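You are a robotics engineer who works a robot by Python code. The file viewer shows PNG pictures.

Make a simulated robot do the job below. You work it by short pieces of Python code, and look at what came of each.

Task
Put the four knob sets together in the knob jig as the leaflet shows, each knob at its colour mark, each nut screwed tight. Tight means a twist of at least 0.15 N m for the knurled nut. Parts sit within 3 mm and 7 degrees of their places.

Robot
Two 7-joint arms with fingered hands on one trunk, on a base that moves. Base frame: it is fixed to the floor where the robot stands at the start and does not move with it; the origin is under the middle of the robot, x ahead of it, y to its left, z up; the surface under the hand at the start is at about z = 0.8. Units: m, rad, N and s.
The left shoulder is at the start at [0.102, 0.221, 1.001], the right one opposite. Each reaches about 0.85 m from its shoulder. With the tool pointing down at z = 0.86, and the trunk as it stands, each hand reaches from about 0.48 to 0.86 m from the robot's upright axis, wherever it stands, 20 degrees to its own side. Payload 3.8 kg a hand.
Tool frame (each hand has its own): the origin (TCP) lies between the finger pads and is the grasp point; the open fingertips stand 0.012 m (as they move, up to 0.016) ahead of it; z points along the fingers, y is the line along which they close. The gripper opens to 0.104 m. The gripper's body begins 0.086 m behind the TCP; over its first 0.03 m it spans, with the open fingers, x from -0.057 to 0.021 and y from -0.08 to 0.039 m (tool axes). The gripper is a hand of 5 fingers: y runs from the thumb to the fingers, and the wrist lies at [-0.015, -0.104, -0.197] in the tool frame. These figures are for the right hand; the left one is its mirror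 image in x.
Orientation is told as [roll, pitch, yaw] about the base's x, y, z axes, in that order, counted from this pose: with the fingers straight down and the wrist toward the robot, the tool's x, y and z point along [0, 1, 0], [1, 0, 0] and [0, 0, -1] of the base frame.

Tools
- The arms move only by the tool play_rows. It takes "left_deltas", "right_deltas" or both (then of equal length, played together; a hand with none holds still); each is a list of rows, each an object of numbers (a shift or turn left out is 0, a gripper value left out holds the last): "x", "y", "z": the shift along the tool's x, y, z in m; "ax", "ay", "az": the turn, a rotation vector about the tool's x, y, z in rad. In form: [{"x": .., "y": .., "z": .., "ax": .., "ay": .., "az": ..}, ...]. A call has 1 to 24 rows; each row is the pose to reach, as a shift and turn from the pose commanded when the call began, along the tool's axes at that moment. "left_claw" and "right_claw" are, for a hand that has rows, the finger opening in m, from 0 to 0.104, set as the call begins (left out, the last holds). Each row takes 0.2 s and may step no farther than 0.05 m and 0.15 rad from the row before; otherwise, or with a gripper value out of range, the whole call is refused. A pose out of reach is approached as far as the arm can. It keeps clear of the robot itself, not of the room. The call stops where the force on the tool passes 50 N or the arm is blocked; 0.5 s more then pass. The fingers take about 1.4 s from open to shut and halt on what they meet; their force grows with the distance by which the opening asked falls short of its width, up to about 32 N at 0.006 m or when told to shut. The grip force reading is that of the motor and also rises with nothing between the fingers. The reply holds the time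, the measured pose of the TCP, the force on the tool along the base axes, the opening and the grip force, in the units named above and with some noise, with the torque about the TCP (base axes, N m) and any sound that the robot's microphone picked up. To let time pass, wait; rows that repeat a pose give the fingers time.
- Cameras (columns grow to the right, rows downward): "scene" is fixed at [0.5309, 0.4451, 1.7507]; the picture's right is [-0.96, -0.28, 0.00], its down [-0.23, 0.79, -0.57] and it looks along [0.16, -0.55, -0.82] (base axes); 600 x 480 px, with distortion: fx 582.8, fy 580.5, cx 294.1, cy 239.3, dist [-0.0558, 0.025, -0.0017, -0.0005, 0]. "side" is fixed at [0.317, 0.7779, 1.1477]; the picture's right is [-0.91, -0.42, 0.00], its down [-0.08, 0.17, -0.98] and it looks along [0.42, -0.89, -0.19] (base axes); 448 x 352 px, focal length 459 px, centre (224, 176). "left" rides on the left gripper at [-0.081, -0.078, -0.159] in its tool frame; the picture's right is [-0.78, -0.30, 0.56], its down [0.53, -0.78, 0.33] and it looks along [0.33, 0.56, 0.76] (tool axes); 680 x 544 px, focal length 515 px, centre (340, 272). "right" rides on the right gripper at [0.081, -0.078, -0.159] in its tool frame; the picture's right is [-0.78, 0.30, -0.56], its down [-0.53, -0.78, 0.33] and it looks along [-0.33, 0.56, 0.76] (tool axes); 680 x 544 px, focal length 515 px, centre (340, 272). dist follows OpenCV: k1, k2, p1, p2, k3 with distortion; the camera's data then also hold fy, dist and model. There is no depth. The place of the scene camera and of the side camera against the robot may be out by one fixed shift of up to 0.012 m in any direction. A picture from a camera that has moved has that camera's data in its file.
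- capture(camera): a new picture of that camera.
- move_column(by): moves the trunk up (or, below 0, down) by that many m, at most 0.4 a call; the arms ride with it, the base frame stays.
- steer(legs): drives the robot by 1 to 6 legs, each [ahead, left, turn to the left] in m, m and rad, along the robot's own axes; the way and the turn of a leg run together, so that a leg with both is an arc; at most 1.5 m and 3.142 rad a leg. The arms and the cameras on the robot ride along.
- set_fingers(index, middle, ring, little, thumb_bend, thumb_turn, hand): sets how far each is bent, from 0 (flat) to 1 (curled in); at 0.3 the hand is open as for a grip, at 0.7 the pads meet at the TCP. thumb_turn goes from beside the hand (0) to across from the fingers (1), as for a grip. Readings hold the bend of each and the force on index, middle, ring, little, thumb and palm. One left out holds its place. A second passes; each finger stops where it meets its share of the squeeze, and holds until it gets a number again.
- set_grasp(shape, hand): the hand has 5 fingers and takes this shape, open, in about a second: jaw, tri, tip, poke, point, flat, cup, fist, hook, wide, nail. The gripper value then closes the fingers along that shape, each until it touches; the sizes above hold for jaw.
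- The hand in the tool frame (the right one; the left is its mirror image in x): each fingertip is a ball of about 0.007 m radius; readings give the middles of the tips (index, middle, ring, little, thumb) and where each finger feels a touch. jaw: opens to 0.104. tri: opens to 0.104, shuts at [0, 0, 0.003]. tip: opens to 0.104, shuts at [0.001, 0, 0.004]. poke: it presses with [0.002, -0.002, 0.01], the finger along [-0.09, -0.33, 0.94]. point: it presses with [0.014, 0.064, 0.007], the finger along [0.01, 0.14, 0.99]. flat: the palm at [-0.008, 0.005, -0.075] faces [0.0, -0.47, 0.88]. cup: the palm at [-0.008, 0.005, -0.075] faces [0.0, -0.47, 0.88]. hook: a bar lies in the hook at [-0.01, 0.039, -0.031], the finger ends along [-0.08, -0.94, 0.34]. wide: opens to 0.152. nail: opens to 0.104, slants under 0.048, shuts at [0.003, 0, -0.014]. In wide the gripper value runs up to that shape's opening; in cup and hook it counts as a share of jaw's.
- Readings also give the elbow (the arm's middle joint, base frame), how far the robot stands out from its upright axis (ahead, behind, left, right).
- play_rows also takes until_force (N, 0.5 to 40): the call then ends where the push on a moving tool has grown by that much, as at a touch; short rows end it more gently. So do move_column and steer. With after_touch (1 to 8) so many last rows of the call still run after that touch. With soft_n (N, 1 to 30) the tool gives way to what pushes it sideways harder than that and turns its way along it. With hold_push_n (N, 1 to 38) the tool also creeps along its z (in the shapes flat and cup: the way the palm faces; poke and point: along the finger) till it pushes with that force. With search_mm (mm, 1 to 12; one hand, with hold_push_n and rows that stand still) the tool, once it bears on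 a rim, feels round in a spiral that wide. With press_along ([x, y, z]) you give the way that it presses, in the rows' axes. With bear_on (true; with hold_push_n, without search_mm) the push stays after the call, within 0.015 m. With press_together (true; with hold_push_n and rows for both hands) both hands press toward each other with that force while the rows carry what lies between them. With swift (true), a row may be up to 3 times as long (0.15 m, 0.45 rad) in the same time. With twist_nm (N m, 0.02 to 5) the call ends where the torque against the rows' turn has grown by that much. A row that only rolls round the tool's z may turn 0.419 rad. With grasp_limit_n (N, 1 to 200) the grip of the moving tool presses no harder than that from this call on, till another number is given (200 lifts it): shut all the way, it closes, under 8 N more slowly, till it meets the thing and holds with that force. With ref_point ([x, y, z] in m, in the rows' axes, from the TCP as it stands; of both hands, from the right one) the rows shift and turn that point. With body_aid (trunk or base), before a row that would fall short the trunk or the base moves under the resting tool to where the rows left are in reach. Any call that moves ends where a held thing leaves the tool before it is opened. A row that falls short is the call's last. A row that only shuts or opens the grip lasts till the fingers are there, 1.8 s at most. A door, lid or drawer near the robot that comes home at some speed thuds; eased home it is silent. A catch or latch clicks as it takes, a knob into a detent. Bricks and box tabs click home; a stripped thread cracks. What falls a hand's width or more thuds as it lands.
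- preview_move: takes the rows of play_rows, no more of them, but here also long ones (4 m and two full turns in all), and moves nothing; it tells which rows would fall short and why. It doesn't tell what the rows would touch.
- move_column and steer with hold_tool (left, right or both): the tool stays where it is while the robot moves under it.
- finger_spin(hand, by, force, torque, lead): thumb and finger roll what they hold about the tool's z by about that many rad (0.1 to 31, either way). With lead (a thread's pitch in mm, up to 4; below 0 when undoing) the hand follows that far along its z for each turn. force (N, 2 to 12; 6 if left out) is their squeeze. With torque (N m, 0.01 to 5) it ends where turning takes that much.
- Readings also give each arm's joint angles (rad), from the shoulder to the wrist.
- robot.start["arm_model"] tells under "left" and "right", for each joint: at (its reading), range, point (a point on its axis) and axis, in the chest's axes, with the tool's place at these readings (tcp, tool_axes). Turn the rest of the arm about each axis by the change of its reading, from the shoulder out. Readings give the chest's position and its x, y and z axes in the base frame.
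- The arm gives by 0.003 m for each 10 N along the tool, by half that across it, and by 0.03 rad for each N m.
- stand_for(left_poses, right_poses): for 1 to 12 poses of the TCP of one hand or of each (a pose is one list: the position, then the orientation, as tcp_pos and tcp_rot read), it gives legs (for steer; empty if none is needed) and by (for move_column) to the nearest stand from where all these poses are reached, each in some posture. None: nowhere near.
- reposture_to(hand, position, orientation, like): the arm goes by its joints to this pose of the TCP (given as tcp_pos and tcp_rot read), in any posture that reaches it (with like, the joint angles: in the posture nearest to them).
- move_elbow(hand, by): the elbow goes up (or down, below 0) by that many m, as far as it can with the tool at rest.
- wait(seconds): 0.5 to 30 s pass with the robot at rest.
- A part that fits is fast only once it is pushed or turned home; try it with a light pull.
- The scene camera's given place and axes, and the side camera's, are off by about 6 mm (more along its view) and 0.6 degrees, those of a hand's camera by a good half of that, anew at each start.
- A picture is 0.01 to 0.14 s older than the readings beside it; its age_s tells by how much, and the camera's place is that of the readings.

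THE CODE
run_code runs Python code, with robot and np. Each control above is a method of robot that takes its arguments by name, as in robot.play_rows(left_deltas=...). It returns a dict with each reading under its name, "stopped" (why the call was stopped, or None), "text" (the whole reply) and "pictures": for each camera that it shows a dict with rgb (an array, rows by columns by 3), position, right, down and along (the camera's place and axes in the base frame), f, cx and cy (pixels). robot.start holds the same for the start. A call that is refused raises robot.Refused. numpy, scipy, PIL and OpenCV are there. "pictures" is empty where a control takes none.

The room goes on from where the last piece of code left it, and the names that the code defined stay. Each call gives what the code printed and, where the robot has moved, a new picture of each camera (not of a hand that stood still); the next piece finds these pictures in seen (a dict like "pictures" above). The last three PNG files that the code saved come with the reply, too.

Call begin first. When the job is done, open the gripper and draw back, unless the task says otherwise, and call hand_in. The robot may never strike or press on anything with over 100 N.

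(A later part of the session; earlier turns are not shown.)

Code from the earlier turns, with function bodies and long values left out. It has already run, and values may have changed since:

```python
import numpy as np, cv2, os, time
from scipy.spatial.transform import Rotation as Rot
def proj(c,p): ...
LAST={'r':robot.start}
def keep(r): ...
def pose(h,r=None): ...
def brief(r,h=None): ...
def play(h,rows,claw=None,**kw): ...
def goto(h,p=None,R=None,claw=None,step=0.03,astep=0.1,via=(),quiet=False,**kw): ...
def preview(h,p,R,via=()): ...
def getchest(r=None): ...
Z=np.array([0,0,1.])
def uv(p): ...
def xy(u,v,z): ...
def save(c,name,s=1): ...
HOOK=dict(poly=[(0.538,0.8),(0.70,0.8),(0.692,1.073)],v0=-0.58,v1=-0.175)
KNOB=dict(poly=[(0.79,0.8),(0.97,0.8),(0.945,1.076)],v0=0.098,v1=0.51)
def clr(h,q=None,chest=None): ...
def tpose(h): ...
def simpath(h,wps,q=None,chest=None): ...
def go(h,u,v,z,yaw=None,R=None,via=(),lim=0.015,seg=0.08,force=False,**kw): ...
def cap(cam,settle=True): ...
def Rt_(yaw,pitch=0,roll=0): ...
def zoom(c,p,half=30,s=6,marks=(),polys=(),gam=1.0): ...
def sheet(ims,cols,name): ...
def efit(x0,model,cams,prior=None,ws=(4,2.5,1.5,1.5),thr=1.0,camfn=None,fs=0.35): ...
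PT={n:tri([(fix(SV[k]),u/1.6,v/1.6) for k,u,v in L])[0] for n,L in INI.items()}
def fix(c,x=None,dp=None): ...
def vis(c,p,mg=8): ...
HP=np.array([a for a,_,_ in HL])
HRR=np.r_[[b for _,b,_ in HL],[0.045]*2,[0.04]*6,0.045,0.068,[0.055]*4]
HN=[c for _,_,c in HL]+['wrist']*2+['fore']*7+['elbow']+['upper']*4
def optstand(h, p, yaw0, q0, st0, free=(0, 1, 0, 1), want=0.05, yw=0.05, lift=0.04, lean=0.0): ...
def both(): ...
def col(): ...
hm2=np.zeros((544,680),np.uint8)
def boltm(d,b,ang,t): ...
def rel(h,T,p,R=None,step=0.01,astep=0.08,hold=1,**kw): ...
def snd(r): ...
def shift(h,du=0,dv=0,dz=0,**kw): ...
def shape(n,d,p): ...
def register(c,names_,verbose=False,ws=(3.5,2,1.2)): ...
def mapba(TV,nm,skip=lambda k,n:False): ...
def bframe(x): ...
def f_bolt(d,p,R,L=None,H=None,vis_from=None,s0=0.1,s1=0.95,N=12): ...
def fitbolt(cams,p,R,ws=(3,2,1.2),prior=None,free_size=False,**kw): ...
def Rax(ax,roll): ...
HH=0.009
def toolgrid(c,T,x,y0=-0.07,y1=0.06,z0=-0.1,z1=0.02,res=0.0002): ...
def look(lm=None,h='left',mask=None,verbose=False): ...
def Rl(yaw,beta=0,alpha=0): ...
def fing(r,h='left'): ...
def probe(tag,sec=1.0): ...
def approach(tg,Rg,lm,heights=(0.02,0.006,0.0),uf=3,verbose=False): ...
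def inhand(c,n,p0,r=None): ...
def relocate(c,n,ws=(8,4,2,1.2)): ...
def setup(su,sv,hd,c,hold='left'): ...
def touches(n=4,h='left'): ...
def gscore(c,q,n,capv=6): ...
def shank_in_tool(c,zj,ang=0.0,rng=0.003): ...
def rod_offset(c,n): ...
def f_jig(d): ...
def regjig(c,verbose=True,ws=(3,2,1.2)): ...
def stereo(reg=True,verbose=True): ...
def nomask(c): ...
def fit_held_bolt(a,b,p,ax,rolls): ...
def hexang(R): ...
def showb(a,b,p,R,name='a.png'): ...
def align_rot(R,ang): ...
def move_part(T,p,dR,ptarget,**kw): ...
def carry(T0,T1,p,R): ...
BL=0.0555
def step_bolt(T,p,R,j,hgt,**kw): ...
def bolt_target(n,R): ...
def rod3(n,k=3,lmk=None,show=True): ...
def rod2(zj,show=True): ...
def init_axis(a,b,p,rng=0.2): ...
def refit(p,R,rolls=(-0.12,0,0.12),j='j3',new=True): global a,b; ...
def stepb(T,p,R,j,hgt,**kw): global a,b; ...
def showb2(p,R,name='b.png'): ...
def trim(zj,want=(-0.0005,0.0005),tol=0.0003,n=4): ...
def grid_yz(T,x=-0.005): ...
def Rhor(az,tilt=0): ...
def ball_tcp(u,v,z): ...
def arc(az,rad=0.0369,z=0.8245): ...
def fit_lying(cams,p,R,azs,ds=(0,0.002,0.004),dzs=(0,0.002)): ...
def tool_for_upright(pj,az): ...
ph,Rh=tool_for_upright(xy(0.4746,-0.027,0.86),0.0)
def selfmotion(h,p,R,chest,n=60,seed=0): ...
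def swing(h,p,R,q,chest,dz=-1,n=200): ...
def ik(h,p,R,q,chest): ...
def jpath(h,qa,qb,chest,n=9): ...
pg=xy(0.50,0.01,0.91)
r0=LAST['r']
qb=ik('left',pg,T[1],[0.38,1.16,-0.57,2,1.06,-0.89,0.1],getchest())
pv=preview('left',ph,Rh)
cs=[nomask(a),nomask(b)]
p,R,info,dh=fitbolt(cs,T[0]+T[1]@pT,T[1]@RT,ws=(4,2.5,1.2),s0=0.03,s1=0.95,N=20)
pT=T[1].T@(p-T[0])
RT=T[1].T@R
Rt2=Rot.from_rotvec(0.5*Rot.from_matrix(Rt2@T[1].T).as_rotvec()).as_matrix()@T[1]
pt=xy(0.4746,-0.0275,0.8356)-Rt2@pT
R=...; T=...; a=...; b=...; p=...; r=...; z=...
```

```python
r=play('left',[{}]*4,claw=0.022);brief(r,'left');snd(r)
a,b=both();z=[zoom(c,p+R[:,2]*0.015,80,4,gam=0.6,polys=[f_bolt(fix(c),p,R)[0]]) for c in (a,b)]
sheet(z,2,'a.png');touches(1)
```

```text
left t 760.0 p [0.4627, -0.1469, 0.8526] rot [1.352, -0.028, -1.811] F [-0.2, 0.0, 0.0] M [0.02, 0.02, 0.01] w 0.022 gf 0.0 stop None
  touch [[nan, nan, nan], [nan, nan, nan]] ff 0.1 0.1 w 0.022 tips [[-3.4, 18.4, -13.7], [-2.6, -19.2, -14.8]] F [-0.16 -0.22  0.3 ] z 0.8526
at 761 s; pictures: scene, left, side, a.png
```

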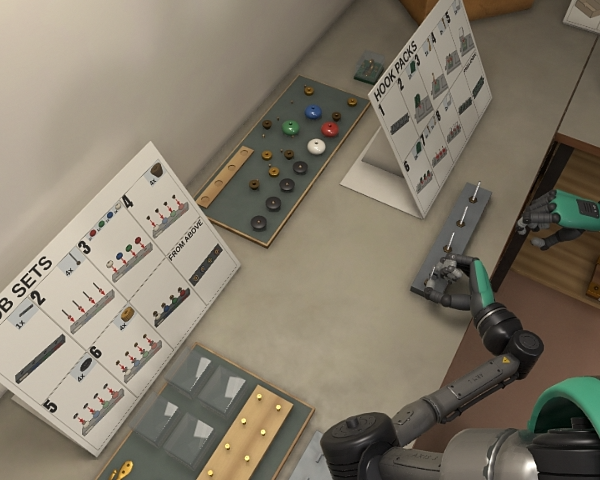

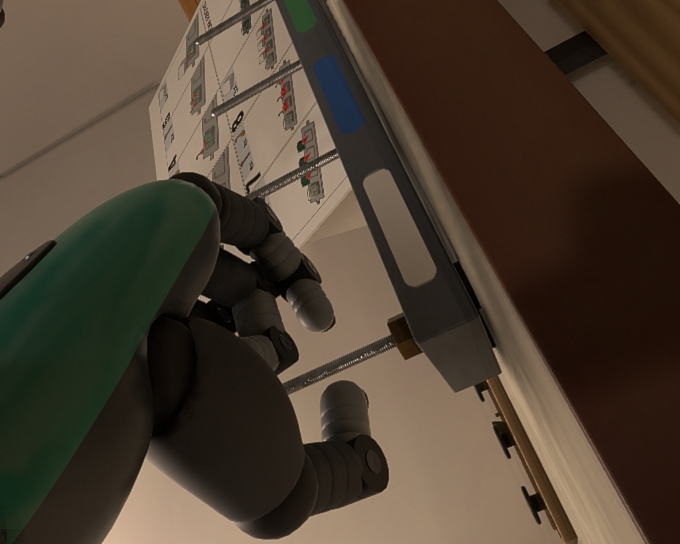

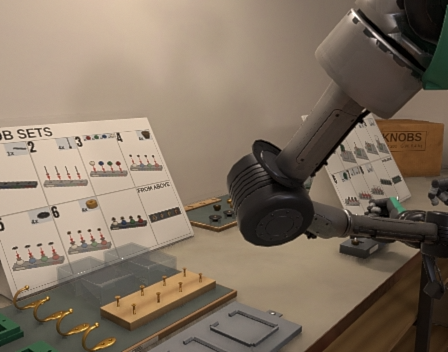

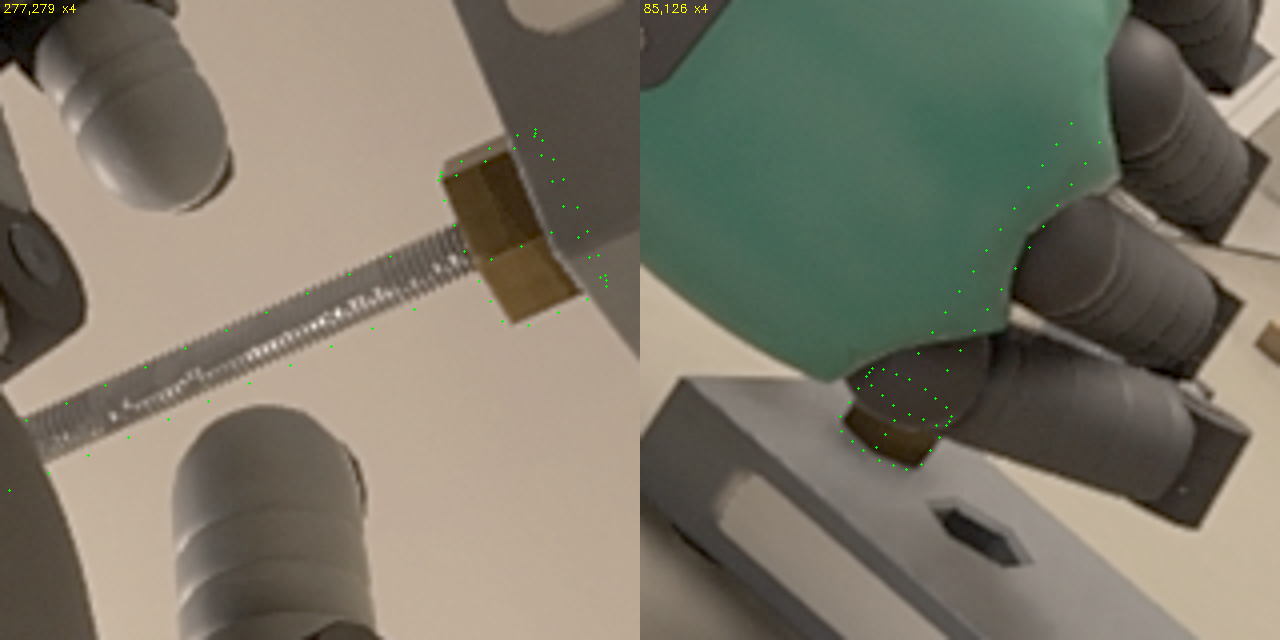

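```python
from scipy.ndimage import map_coordinates
d=fix(a);g=np.asarray(a['rgb']).astype(float).mean(2);ss=np.arange(0.002,0.040,0.00005);res=[]
side=np.cross(R[:,2],np.array(d['position'])-p);side/=np.linalg.norm(side)
F=0
for off in np.arange(-0.003,0.0031,0.0005):
    q=proj(d,p+ss[:,None]*R[:,2]+off*side);v=map_coordinates(g,[q[:,1]-0.5,q[:,0]-0.5],order=3);v-=np.convolve(v,np.ones(41)/41,'same');v*=np.hanning(len(v))
    P=np.arange(0.0006,0.0016,0.000005);F=F+np.abs(np.exp(2j*np.pi*ss[None]/P[:,None])@v)**2
print('pitch mm',P[np.argsort(-F)[:6]]*1000)
r=shift('left',du=-0.035,step=0.005,until_force=2);r=shift('left',dz=0.075,step=0.01,until_force=3)
r=goto('left',xy(0.47,-0.02,0.925),Rl(-1.4,-0.09,-0.05),step=0.01,astep=0.1);print(r['left_joint angles'])
r=keep(robot.set_grasp(shape='tip',hand='left'));r=play('left',[{}]*3,claw=0.023)
a,b=stereo()
sc,p,R,info=fit_held_bolt(a,b,xy(0.475,-0.028,0.8296),Z,[0.3,0.46,0.6]);print(round(sc,2),uv(p),uv(R[:,2]),round(hexang(R),3),info)
showb2(p,R)
```

```text
pitch mm [0.8   0.795 0.805 0.79  0.81  0.785]
left t 769.6 p [0.4508, -0.1308, 0.9258] rot [-0.088, -0.049, -1.645] F [-0.2, 0.7, 1.2] M [-0.01, 0.01, 0.0] w 0.022 gf 0.0 stop None
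[0.215, 0.909, -0.255, 2.089, 0.888, -1.131, 0.243]
  reg left [ 0.2  0.5 -0.5 -0.3 -0.  -1.2] [(165, 172, 0.24)]
  reg right [ 0.9 -0.1  0.1 -0.3  0.9  0.1] [(89, 172, 0.23)]
0.97 [ 0.4761 -0.0273  0.8298] [-0.0316 -0.0161  0.9994] 0.388 [(45, 63, 0.23), (53, 57, 0.32)]
at 773 s; pictures: scene, left, side, b.png
```

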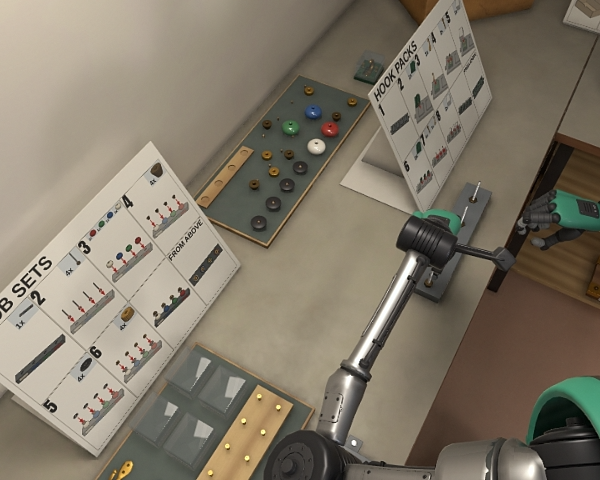

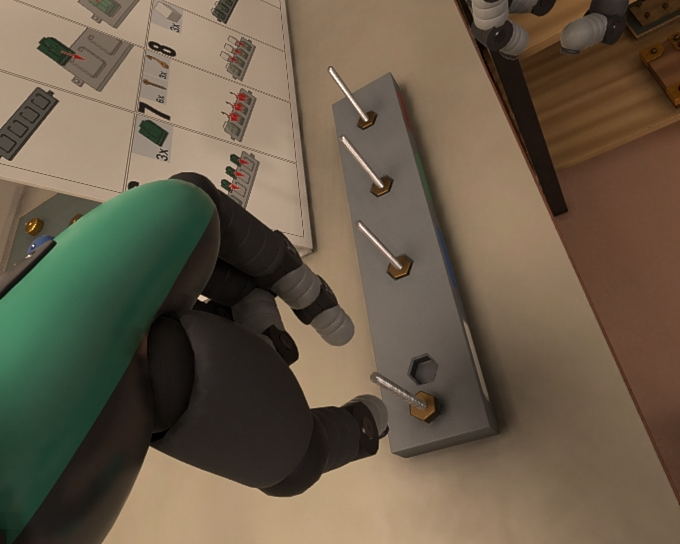

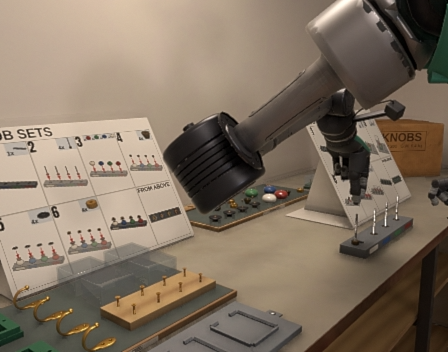

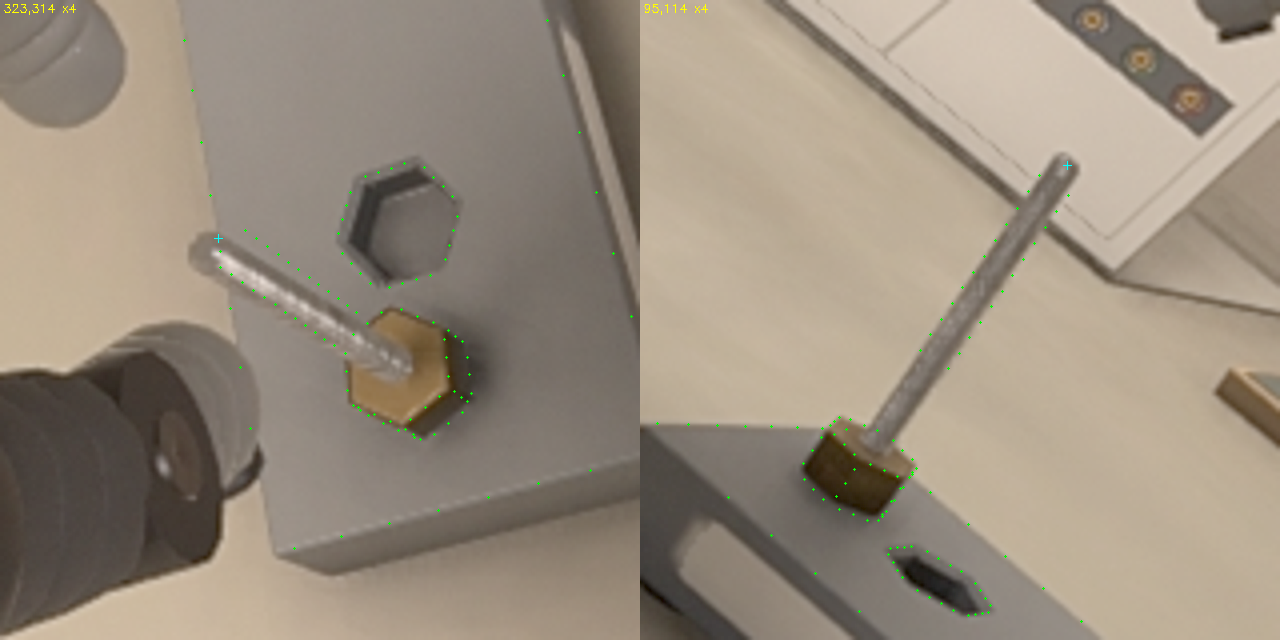

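```python
def fit_standing(cams,p,ang):
    cs=[nomask(c) for c in cams]
    x,info,sd=efit(np.zeros(3),lambda x,d,k:f_bolt(d,p+np.r_[x[:2],0],Rax(Z,ang+x[2]*30),s0=0.2,vis_from=(np.array(d['position']),p,Rax(Z,ang))),cs,ws=(3,2,1.2),prior=lambda x:x*10)
    return p+np.r_[x[:2],0],ang+x[2]*30,info
p[2]=0.8296;PT['bx'],angx,info=fit_standing((a,b),p,0.4);print(uv(PT['bx']),angx,info)
Rk=Rl(-1.2,-0.09,-0.05);tg=bolt_target('bx',Rk)
def look_j():
    c=cap('left');c['mask']=hm2>0;regjig(c,False);return c
c=look_j()
for hgt in (0.062,0.03,0.008,0.0):
    r=rel('left',fix(c)['T'],tg+Z*hgt,Rk,step=0.006 if hgt>0 else 0.002,until_force=2);c=look_j();print('  off',np.round(uv(fix(c)['T'][0]-tg)*1000,1))
    if r['stopped']:break
r=play('left',[{}]*2,claw=0.010)
def rod_st(show=True):
    global a,b
    a,b=stereo(verbose=False);T=fix(a)['T'];pp,ang,info=fit_standing((a,b),PT['bx'],angx)
    j=T[1].T@(pp-T[0]);up=T[1].T@Z;at=j+up*(0.0035-j[2])/up[2]
    x,info2,q=shank_in_tool(a,j[2],angx);at2=np.r_[x,j[2]]+up*(0.0035-j[2])/up[2]
    print('  stereo',np.round(at[:2]*1000,2),'zj',round(j[2]*1000,1),info,'mono',np.round(at2[:2]*1000,2),info2)
    if show:showb(a,b,pp,Rax(Z,ang))
    return at,at2
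at,at2=rod_st()
```

```text
[ 0.4762 -0.0272  0.8296] 0.39470391851843606 [(62, 63, 0.19), (54, 57, 0.25)]
  off [ 0.  -0.8 62.4]
  off [-0.1  0.6 29.4]
  off [0.  0.4 9.5]
  off [ 0.   0.  -1.2]
  stereo [0.22 1.33] zj 10.2 [(38, 57, 0.3), (54, 57, 0.31)] mono [0.49 1.71] [(52, 68, 0.26)]
at 784 s; pictures: scene, left, side, a.png
```

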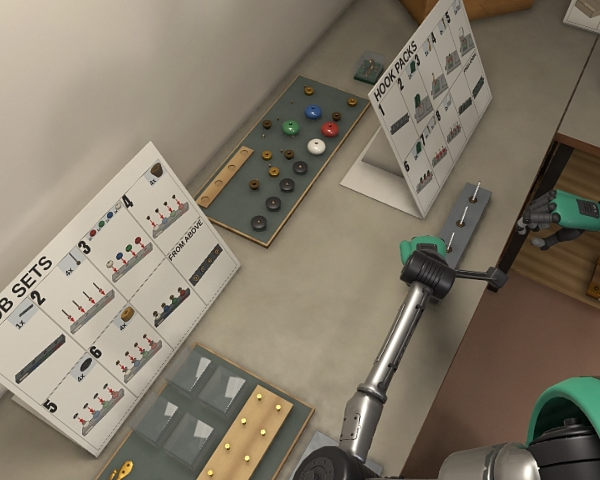

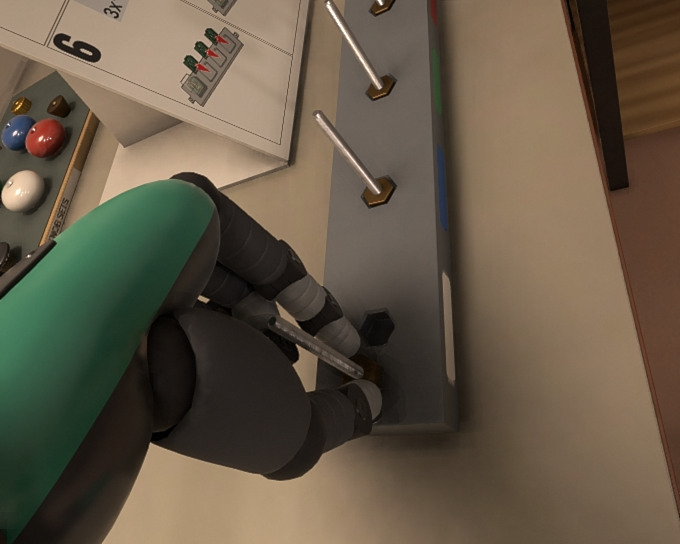

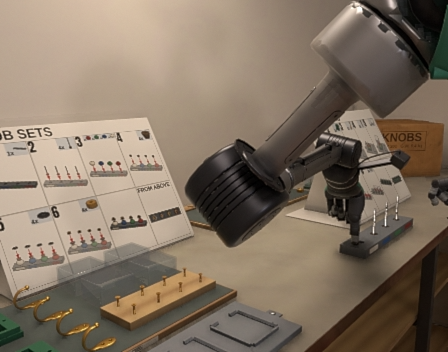

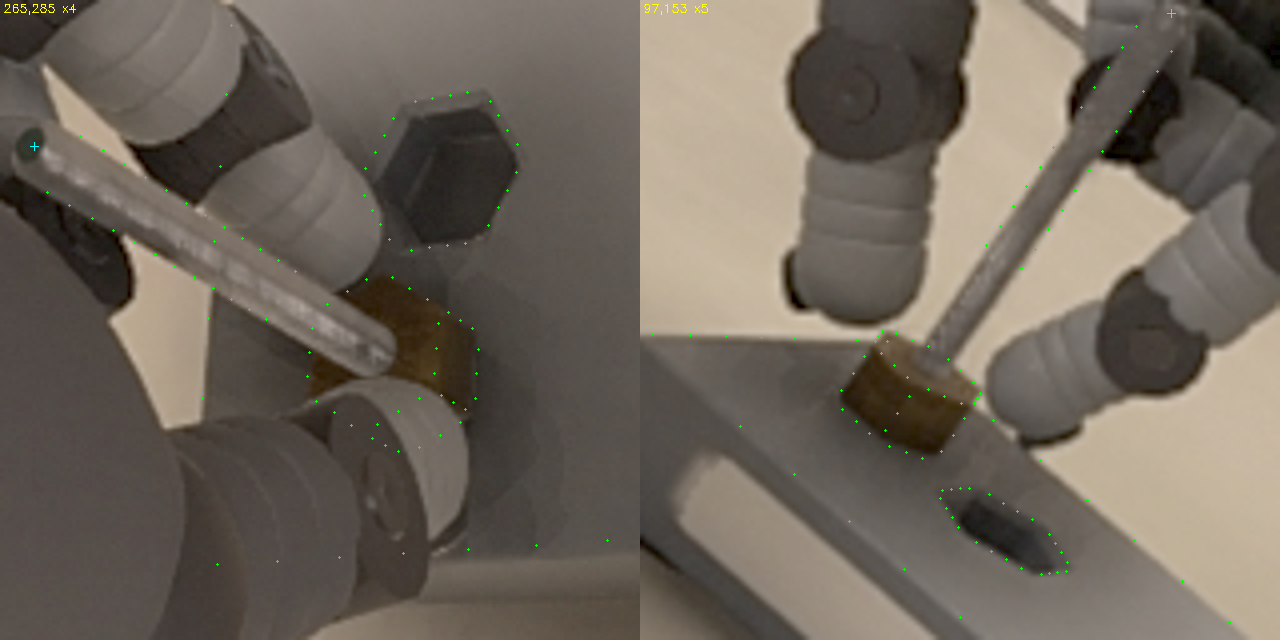

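```python
ok=False
for i in range(5):
    m=0.5*(at+at2);Tt=fix(a)['T'];zj=(Tt[1].T@(PT['bx']-Tt[0]))[2]
    if abs(m[0]+0.0006)<0.0003 and abs(m[1]-0.0003)<0.0008 and zj>0.011:ok=True;break
    T=pose('left');dx=T[1]@np.array([m[0]+0.0006,m[1]-0.0003,0]);dx[2]=(0.012-zj) if abs(0.012-zj)>0.0008 else 0
    r=rel('left',T,T[0]+dx,step=0.002);at,at2=rod_st()
if ok:
    r=play('left',[{}]*2,claw=0.006,grasp_limit_n=3)
    r=play('left',[{}]*4,claw=0.0,grasp_limit_n=3);brief(r,'left');snd(r)
    m,F=touches(6);a,b=stereo(verbose=False);showb(a,b,PT['bx'],Rax(Z,angx),'b.png')
```

```text
stereo [-0.22 -0.13] zj 11.4 [(43, 57, 0.36), (55, 57, 0.34)] mono [0.   0.12] [(49, 68, 0.32)]
  stereo [-1.51  0.91] zj 12.3 [(43, 57, 0.23), (54, 57, 0.29)] mono [-1.21  1.43] [(53, 68, 0.24)]
  stereo [-0.53  0.5 ] zj 12.4 [(38, 57, 0.35), (54, 57, 0.27)] mono [-0.35  0.81] [(53, 68, 0.24)]
left t 789.9 p [0.4567, -0.1432, 0.8404] rot [-0.097, -0.05, -1.445] F [-1.1, -0.5, 0.0] M [0.0, 0.02, 0.01] w 0.0 gf 3.1 stop None
  touch [[-2.1, -1.0, 3.8], [-1.1, -5.9, 3.8]] ff 5.2 5.2 w 0.0 tips [[-1.3, 4.3, 3.6], [-0.3, -11.3, 4.2]] F [ 0.06  0.02 -0.04] z 0.8404
at 793 s; pictures: scene, left, side, a.png, b.png
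```

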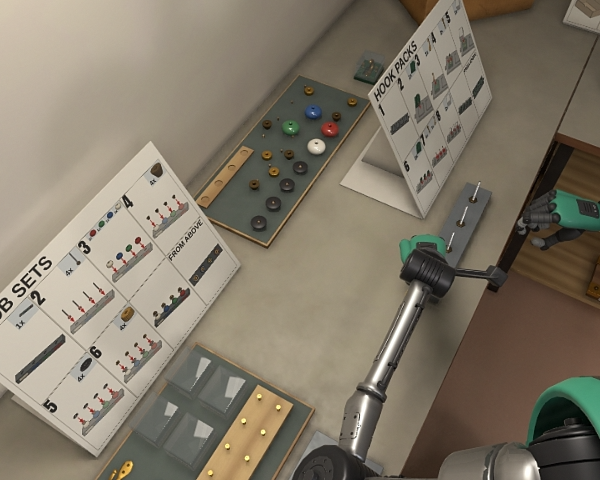

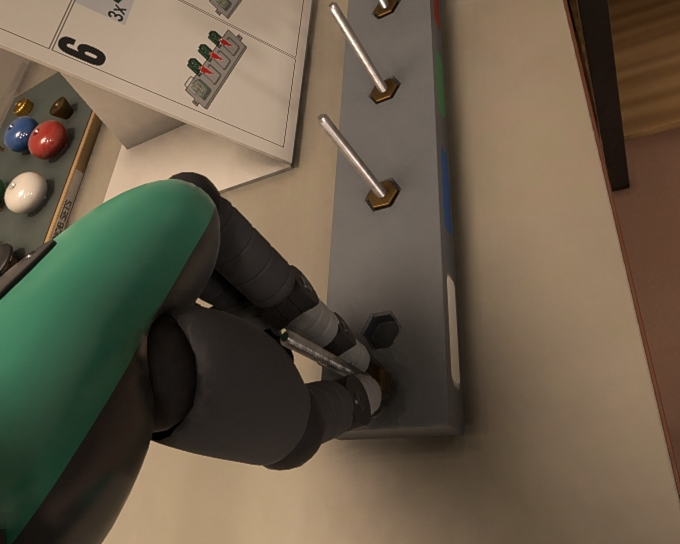

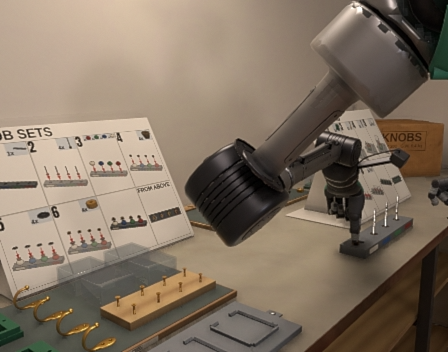

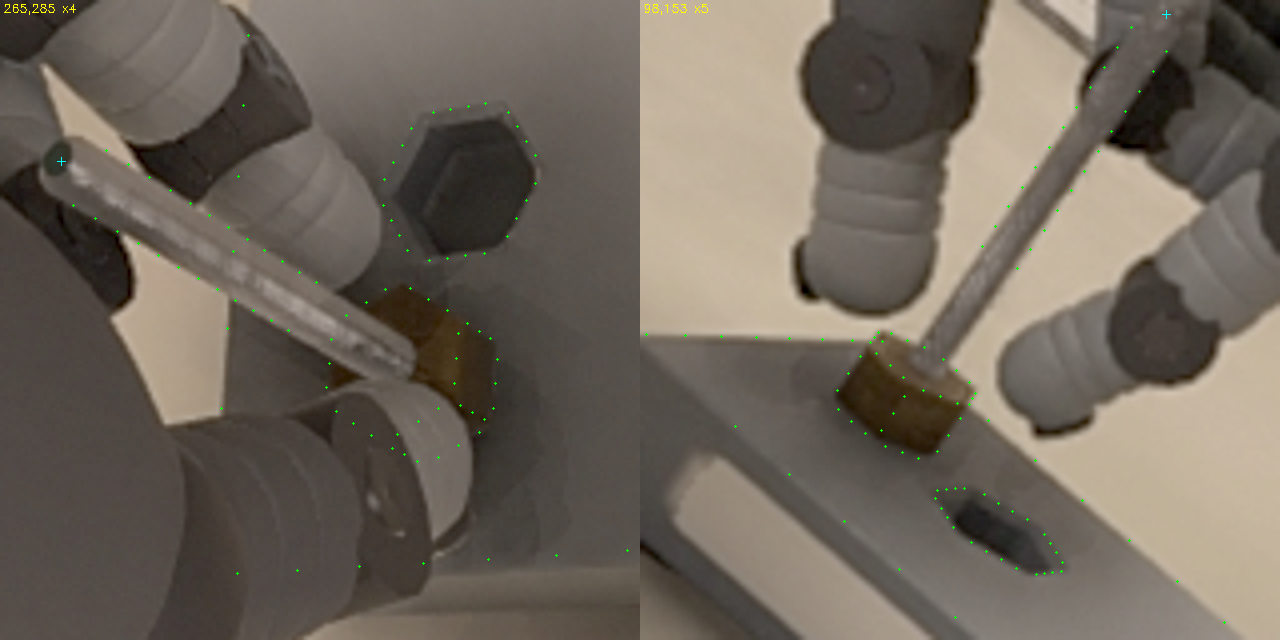

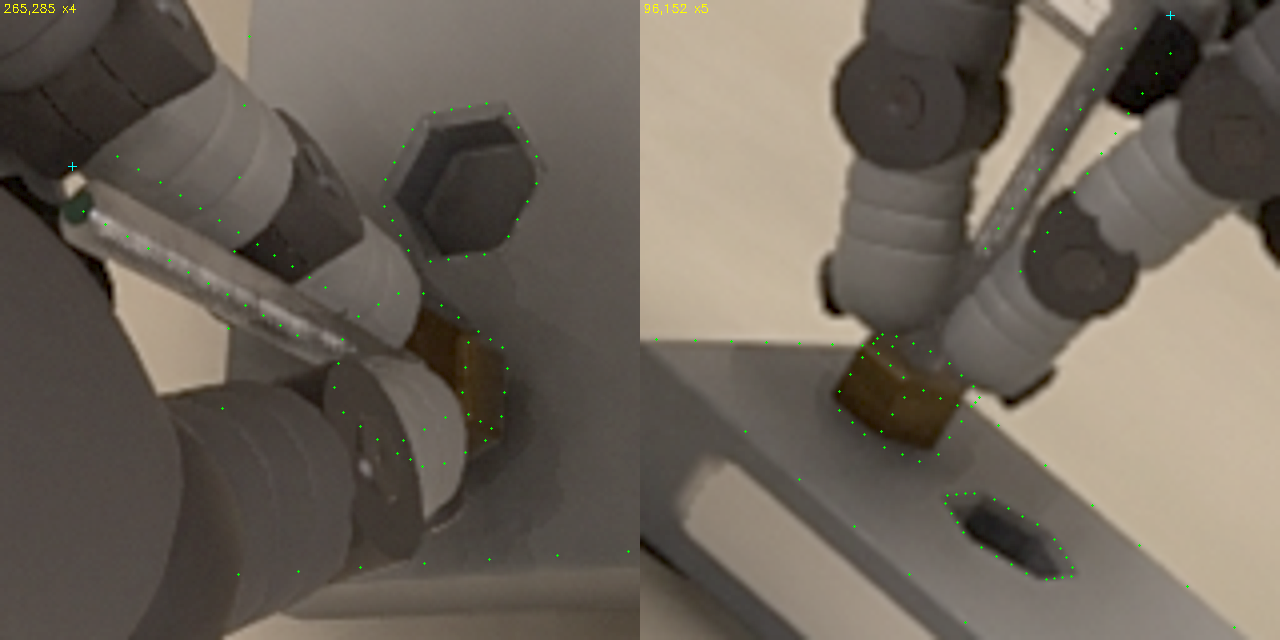

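```python
r=shift('left',dz=0.005,step=0.001);touches(2)
a,b=stereo(verbose=False);T=fix(a)['T']
p=T[0]+T[1]@np.array([-0.0007,-0.003,0.0122])
T,p,R=refit(p,Rax(Z,0.2),rolls=(-0.3,-0.15,0,0.15,0.3),j='j1',new=False);showb(a,b,p,R)
```

```text
touch [[-2.0, -1.0, 4.4], [-1.1, -5.4, 3.6]] ff 5.2 5.2 w 0.0 tips [[-1.3, 4.3, 3.6], [-0.3, -11.3, 4.2]] F [-0.35  0.1  -0.29] z 0.8473
1.12 junction [ 1.1 22.8  6. ] bottom [ 1.3 22.4  6. ] [-0.026  0.047  0.999] 0.457 [(41, 57, 0.35), (52, 57, 0.3)] tool [-0.9 -3.  10.5] [-0.103 -0.002 -0.995]
at 796 s; pictures: scene, left, side, a.png
```

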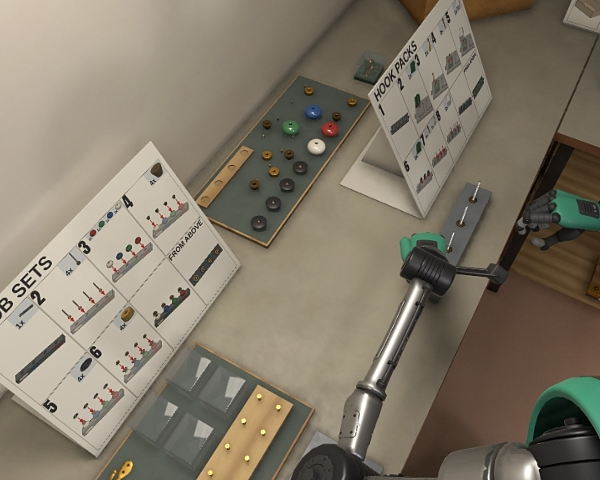

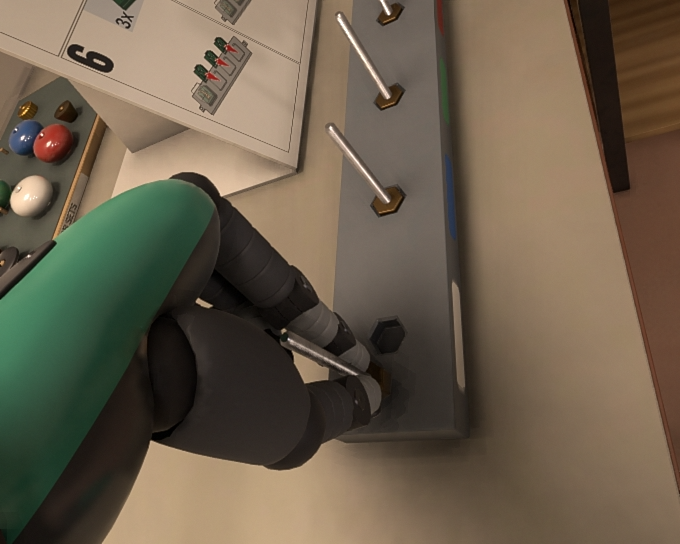

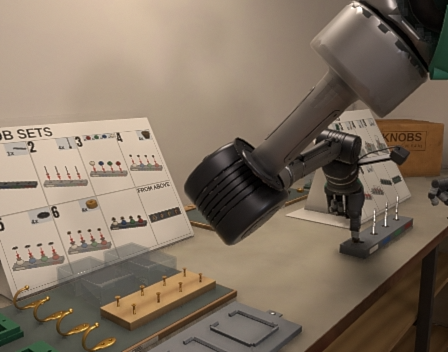

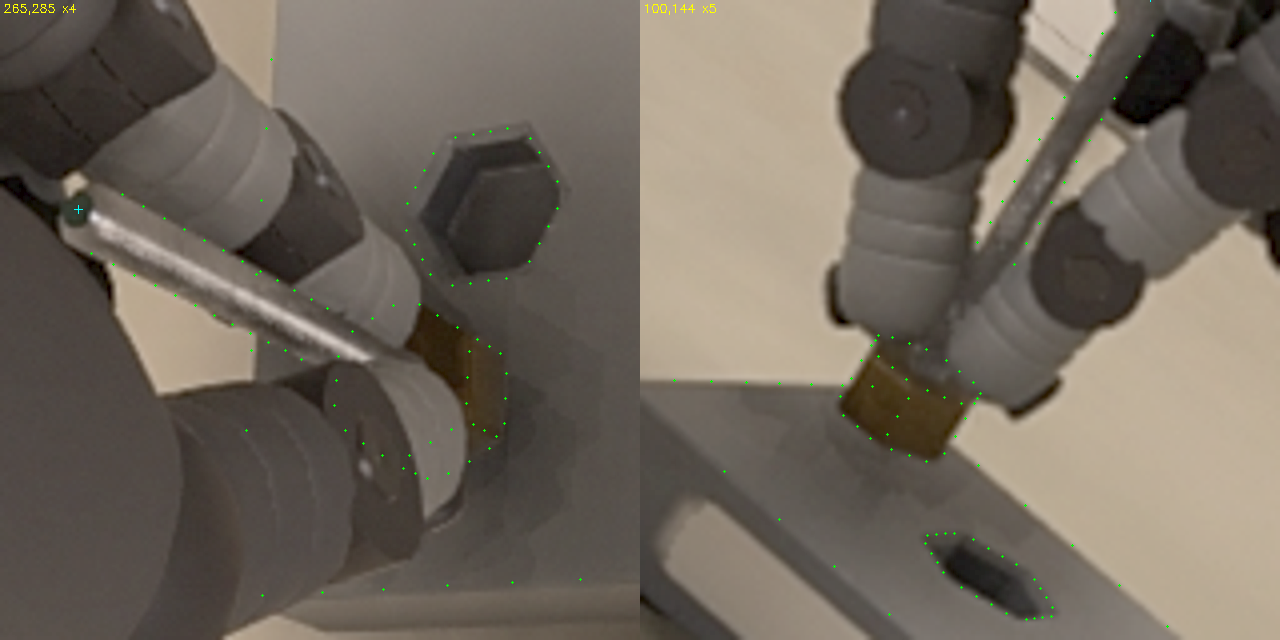

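```python
T,p,R=stepb(T,p,R,'j1',0.006)
T,p,R=stepb(T,p,R,'j1',0.003)
for i in range(5):
    T,p,R=stepb(T,p,R,'j1',0.001,until_force=1.5)
    e=uv(p-R[:,2]*HH-PT['j1'])
    if np.hypot(e[0],e[1])<0.0007 and abs(hexang(R))<0.06:
        T,p,R=stepb(T,p,R,'j1',-0.004,until_force=1.0);break
touches(1);showb(a,b,p,R)
```

```text
F [0.0, 0.2, -0.5] 1.05 junction [-0.5 -0.2  7.2] bottom [-0.6 -0.2  7.2] [ 0.007 -0.009  1.   ] 0.003 [(41, 57, 0.18), (54, 63, 0.43)] tool [-1.  -2.9 10.7] [-0.095  0.    -0.996]
F [-0.3, -0.5, 0.2] 1.13 junction [0.1 0.3 2.2] bottom [0.2 0.2 2.2] [-0.006  0.011  1.   ] -0.01 [(42, 57, 0.15), (49, 63, 0.42)] tool [-0.9 -2.9 11. ] [-0.101 -0.005 -0.995]
F [0.2, 0.3, -1.5] 1.06 junction [ 0.1 -0.4  1.2] bottom [ 0.1 -0.4  1.2] [ 0.005 -0.002  1.   ] 0.017 [(41, 57, 0.24), (51, 63, 0.36)] tool [-0.9 -2.8 10.8] [-0.095 -0.    -0.995]
F [0.2, -0.7, 0.6] 1.04 junction [ 0.2 -0.8 -4.9] bottom [ 0.1 -0.8 -4.9] [ 0.017 -0.     1.   ] -0.007 [(47, 63, 0.18), (48, 63, 0.4)] tool [-0.9 -2.4 11.1] [-0.076 -0.011 -0.997]
  touch [[-1.7, -0.5, 4.7], [-1.0, -5.3, 4.2]] ff 5.2 5.1 w 0.0 tips [[-1.3, 4.3, 3.6], [-0.3, -11.3, 4.2]] F [-0.14 -0.44 -0.58] z 0.8357
at 804 s; pictures: scene, left, side, a.png
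```

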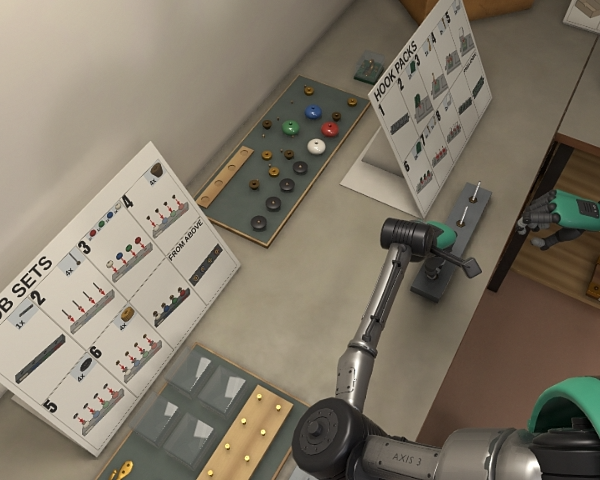

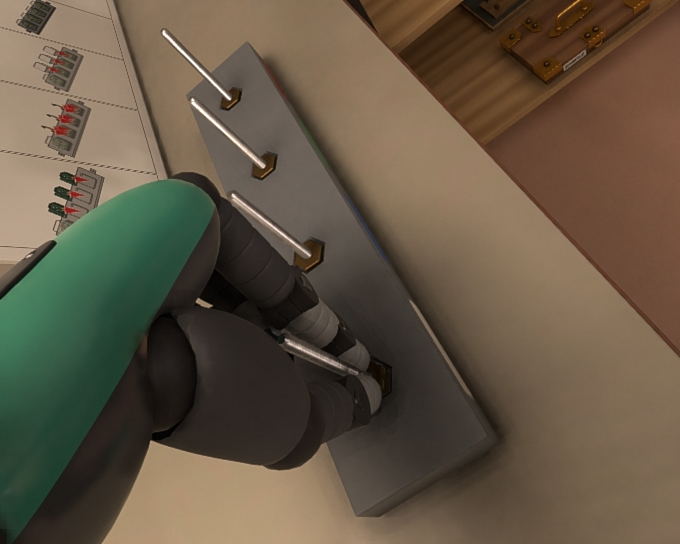

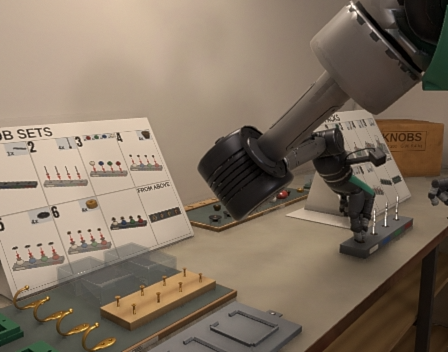

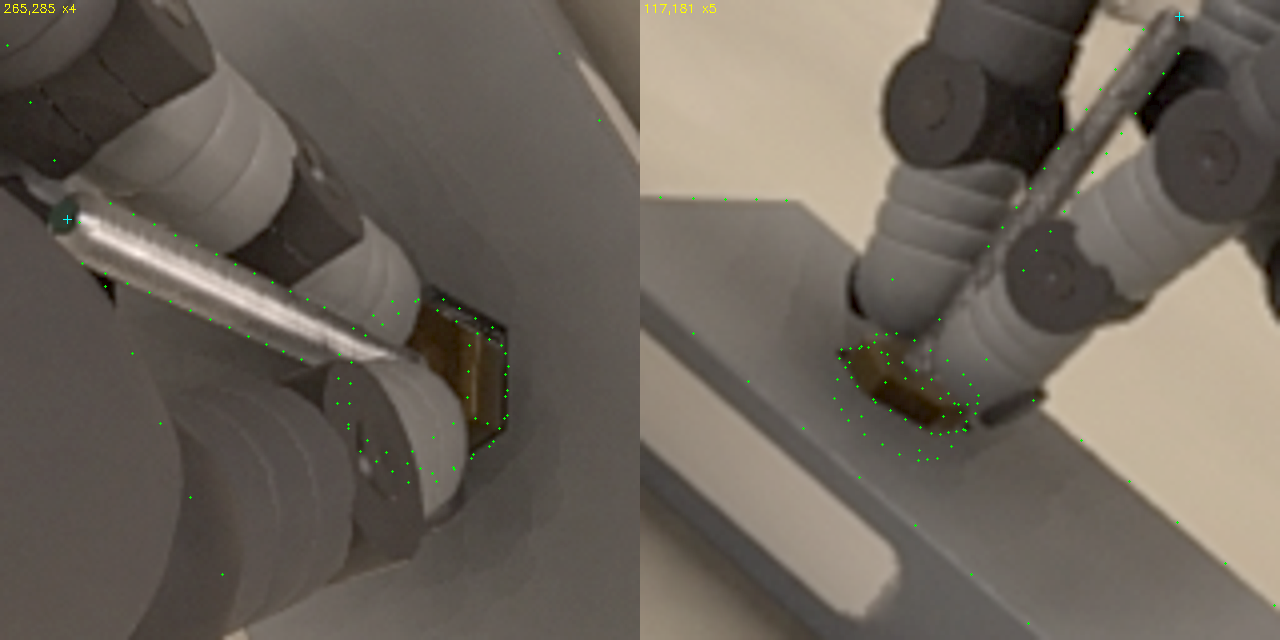

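```python
r=shift('left',dz=-0.002,step=0.001,until_force=1.0);brief(r,'left')
r=play('left',[{}]*3,claw=0.022);brief(r,'left');snd(r)
r=shift('left',dz=0.03,step=0.005,until_force=2);brief(r,'left')
r=shift('left',dz=0.05,step=0.008,until_force=2);brief(r,'left')
go('left',0.455,-0.035,0.92,yaw=-1.5)
a,b=stereo()
BJ={}
for j in ('j1','j2','j3','j4'):
    cams=[c for c in (a,b) if vis(c,PT[j],4)]
    sc,p,R,info=fit_held_bolt(a,b,PT[j]+Z*0.0008,Z,[0]) if j in('j1','j2') else (0,PT[j]+Z*0.0008,Rax(Z,0),None)
    print(j,round(sc,2),np.round(uv(p-PT[j])*1000,1),uv(R[:,2]),round(hexang(R),3),info);BJ[j]=(p,R)
showb2(*BJ['j1'])
```

```text
left t 805.0 p [0.448, -0.1677, 0.8341] rot [-0.093, 0.008, -1.925] F [-0.4, 0.6, -0.1] M [0.04, 0.05, 0.02] w 0.0 gf 3.2 stop None
left t 806.9 p [0.448, -0.1676, 0.8342] rot [-0.093, 0.008, -1.925] F [0.2, 1.5, 1.0] M [-0.01, 0.03, 0.01] w 0.0214 gf 0.0 stop None
left t 808.5 p [0.4496, -0.1668, 0.8638] rot [-0.093, 0.007, -1.925] F [-0.3, -0.2, -0.6] M [-0.06, 0.01, -0.02] w 0.0214 gf 0.0 stop None
left t 811.0 p [0.449, -0.1678, 0.915] rot [-0.093, 0.008, -1.925] F [-0.3, 0.2, 0.9] M [-0.02, 0.03, -0.03] w 0.0214 gf 0.0 stop None
left at [ 0.4548 -0.0358  0.919 ] -1.504 {'hook': (0.159, 'lit'), 'knob': (0.328, 'elbow'), 'wall': (0.466, 'elbow'), 'table': (0.154, 'elbow')} q [0.393, 0.895, -0.447, 2.046, 0.862, -1.18, 0.202]
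  reg left [-0.3  1.5  0.3 -0.2 -0.  -0.3] [(159, 172, 0.2)]
  reg right [ 1.2 -0.1  0.1 -0.1  1.  -0.2] [(88, 172, 0.2)]
j1 0.97 [-0.5 -0.2  1. ] [ 0.0128 -0.0067  0.9999] -0.031 [(47, 63, 0.3), (46, 63, 0.34)]
j2 1.14 [-0.1  0.4  0.9] [ 0.003  -0.0129  0.9999] -0.046 [(48, 63, 0.22), (47, 63, 0.33)]
j3 0 [0.  0.  0.8] [0. 0. 1.] 0.0 None
j4 0 [0.  0.  0.8] [0. 0. 1.] 0.0 None
at 812 s; pictures: scene, left, side, b.png
```

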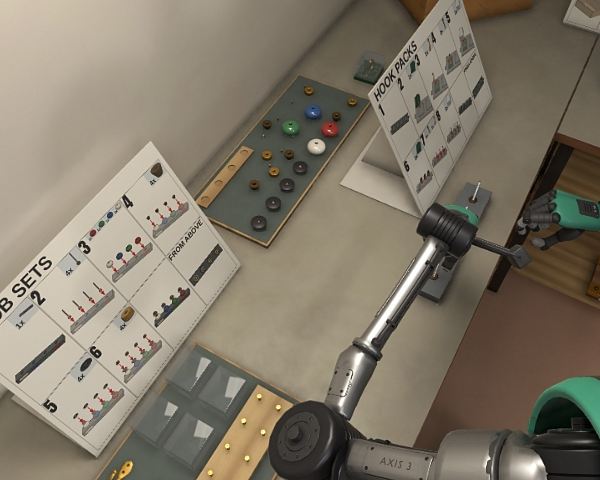

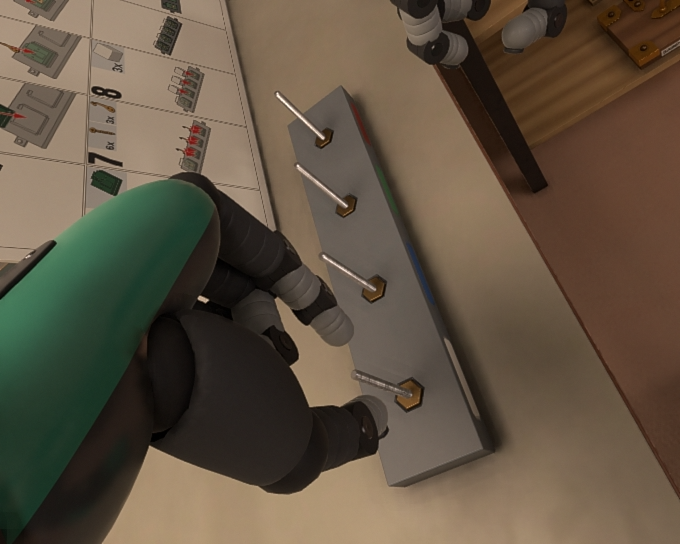

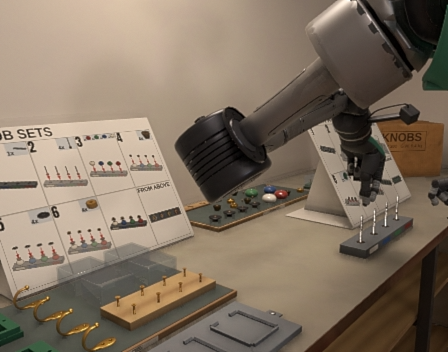

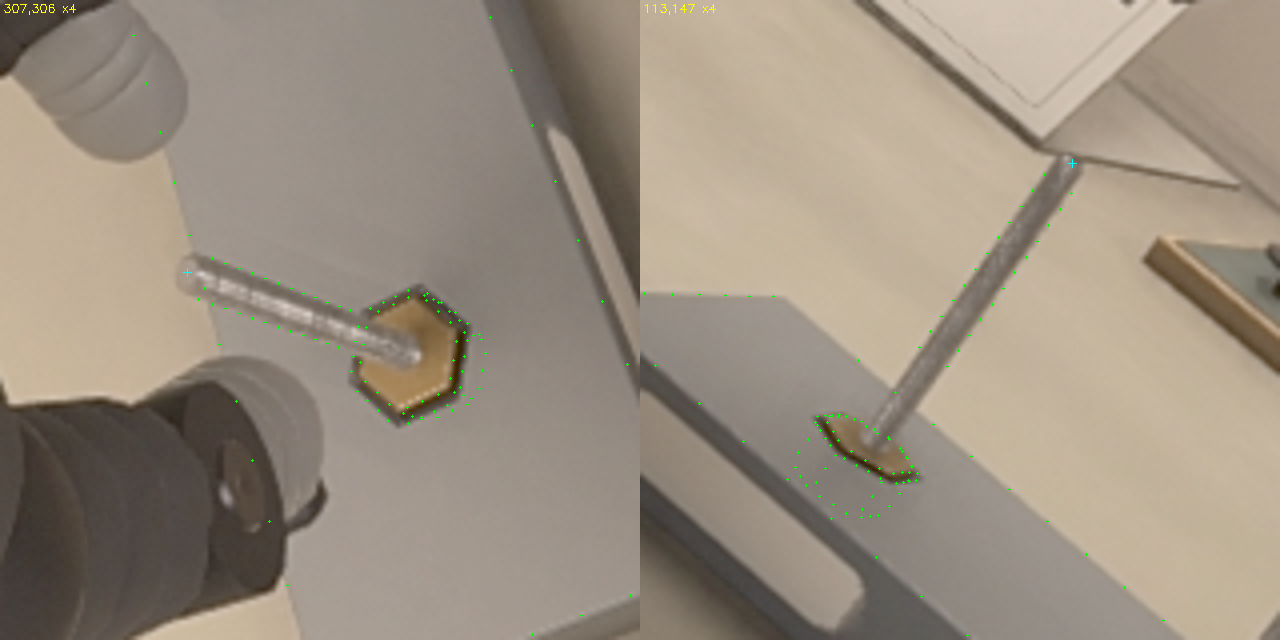

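```python
print(HOOK,KNOB);print(np.round(HP,3).tolist(),HRR,HN)
q0=np.array([1.2,0.9,-0.7,0.8,0.6,-1.3,0.0])
for n,yw,st in [('white',-1.8,(0.08,0.0,-1.03,0.10)),('red',-1.92,(0.08,-0.07,-1.03,0.10)),('green',-1.03,(0.08,0.015,-1.03,0.10)),('blue',-1.31,(0.08,-0.03,-1.03,0.015))]:
    o=optstand('left',PT[n]+Z*0.0035,yw,q0,st,free=(0,1,0,1));print(n,o)
```

```text
{'poly': [(0.538, 0.8), (0.7, 0.8), (0.692, 1.073)], 'v0': -0.605, 'v1': -0.175} {'poly': [(0.79, 0.8), (0.97, 0.8), (0.945, 1.076)], 'v0': 0.098, 'v1': 0.51}
[[0.0, 0.012, -0.003], [0.0, -0.015, -0.003], [0.0, 0.028, -0.03], [0.0, 0.028, -0.06], [-0.04, 0.015, -0.065], [0.0, -0.04, -0.04], [-0.015, 0.0, -0.095], [-0.015, -0.035, -0.115], [-0.015, -0.07, -0.15], [0.085, -0.084, -0.17], [0.04, -0.085, -0.17]] [0.014 0.014 0.014 0.016 0.022 0.02  0.042 0.046 0.047 0.028 0.02  0.045 0.045 0.04  0.04  0.04  0.04  0.04  0.04  0.045 0.068 0.055 0.055 0.055 0.055] ['tip', 'tip', 'idx', 'idx', 'lit', 'thb', 'palm', 'palm', 'body', 'cam', 'cam', 'wrist', 'wrist', 'fore', 'fore', 'fore', 'fore', 'fore', 'fore', 'fore', 'elbow', 'upper', 'upper', 'upper', 'upper']
white {'q': array([ 1.  ,  0.96, -0.32,  0.85,  1.48, -1.44, -1.2 ]), 'yaw': np.float64(-1.8), 'st': array([ 0.08 , -0.019, -1.03 ,  0.099]), 'lean': array([-0., -0.]), 'cost': np.float64(0.0001), 'clr': {'hook': (0.05, 'cam'), 'knob': (0.168, 'fore'), 'wall': (0.096, 'wrist')}}
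red {'q': array([ 0.94,  1.01, -0.32,  0.87,  1.55, -1.44, -1.24]), 'yaw': np.float64(-1.82), 'st': array([ 0.08 , -0.103, -1.03 ,  0.104]), 'lean': array([-0., -0.]), 'cost': np.float64(0.0286), 'clr': {'hook': (0.038, 'fore'), 'knob': (0.217, 'fore'), 'wall': (0.095, 'wrist')}}
green {'q': array([ 1.16,  0.91, -0.47,  0.81,  1.1 , -1.08, -0.34]), 'yaw': np.float64(-0.97), 'st': array([ 0.08 ,  0.003, -1.03 ,  0.084]), 'lean': array([-0.,  0.]), 'cost': np.float64(0.0), 'clr': {'hook': (0.061, 'cam'), 'knob': (0.182, 'fore'), 'wall': (0.048, 'lit')}}
blue {'q': array([ 1.63,  1.14, -0.87,  0.94,  1.58, -1.3 , -0.61]), 'yaw': np.float64(-1.34), 'st': array([ 0.08 , -0.059, -1.03 , -0.023]), 'lean': array([-0., -0.]), 'cost': np.float64(0.0005), 'clr': {'hook': (0.049, 'fore'), 'knob': (0.188, 'fore'), 'wall': (0.066, 'lit')}}
at 812 s; pictures: none, as the robot has not moved
```

```python
go('left',0.62,-0.02,0.92,yaw=-1.5,via=[(0.50,-0.02,0.925,-1.5)])
go('right',0.30,-0.05,0.90,R=Rt_(0.15,-0.72))
setup(0.08,0.12,-1.03,0.12)
go('left',0.82,-0.12,0.885,yaw=-1.6,via=[(0.74,-0.05,0.90,-1.4)])
setup(0.08,-0.01,-1.03,0.10)
print(clr('left'),clr('right'),LAST['r']['left_joint angles'],tpose('right'))
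Rw=Rl(-1.8,-0.09,0)
def knob_target(n,R,dz=-0.0005): return PT[n]+Z*dz-R@np.array([-0.0007,0.0,0.0032])
tg=knob_target('white',Rw);t=uv(tg)
print(simpath('left',[(tg+Z*0.045,Rw),(tg,Rw)]))
```

```text
left at [ 0.6186 -0.0182  0.9203] -1.495 {'hook': (0.115, 'idx'), 'knob': (0.219, 'lit'), 'wall': (0.323, 'wrist'), 'table': (0.181, 'elbow')} q [0.504, 0.96, -0.342, 1.592, 1.189, -1.105, -0.279]
right at [ 0.3002 -0.0494  0.9001] 0.152 {'hook': (0.273, 'tip'), 'knob': (0.503, 'tip'), 'wall': (0.692, 'tip'), 'table': (0.088, 'wrist')} q [0.445, 0.714, -0.981, 1.927, 1.6, -0.276, -0.93]
stand [ 0.0833  0.1202 -1.0299] None [0.45, 0.34, 0.554, 0.47] None
col 0.12 None
left at [ 0.8178 -0.1207  0.8836] -1.596 {'hook': (0.106, 'palm'), 'knob': (0.086, 'wrist'), 'wall': (0.123, 'wrist'), 'table': (0.195, 'wrist')} q [-1.035, 2.08, 0.661, 0.962, 2.698, -0.873, -1.162]
stand [ 0.0802 -0.0074 -1.0289] None [0.528, 0.382, 0.707, 0.479] None
col 0.1 None
{'hook': (0.107, 'palm'), 'knob': (0.085, 'wrist'), 'wall': (0.122, 'wrist'), 'table': (0.196, 'wrist')} {'hook': (0.208, 'tip'), 'knob': (0.608, 'tip'), 'wall': (0.654, 'tip'), 'table': (0.015, 'elbow')} [-0.522, 1.613, 0.536, 1.218, 2.227, -1.066, -1.086] (array([ 0.3361, -0.3255,  0.9006]), np.float64(0.15409142453120045))
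(array([-1.1519,  2.1975,  0.7883,  0.5632,  2.8623, -1.21  , -1.4827]), {'hook': (0.065, 'cam'), 'knob': (0.097, 'wrist'), 'wall': (0.082, 'wrist'), 'table': (0.184, 'wrist')}, np.float64(0.10321961606897309))
at 829 s; pictures: scene, right, left, side
```

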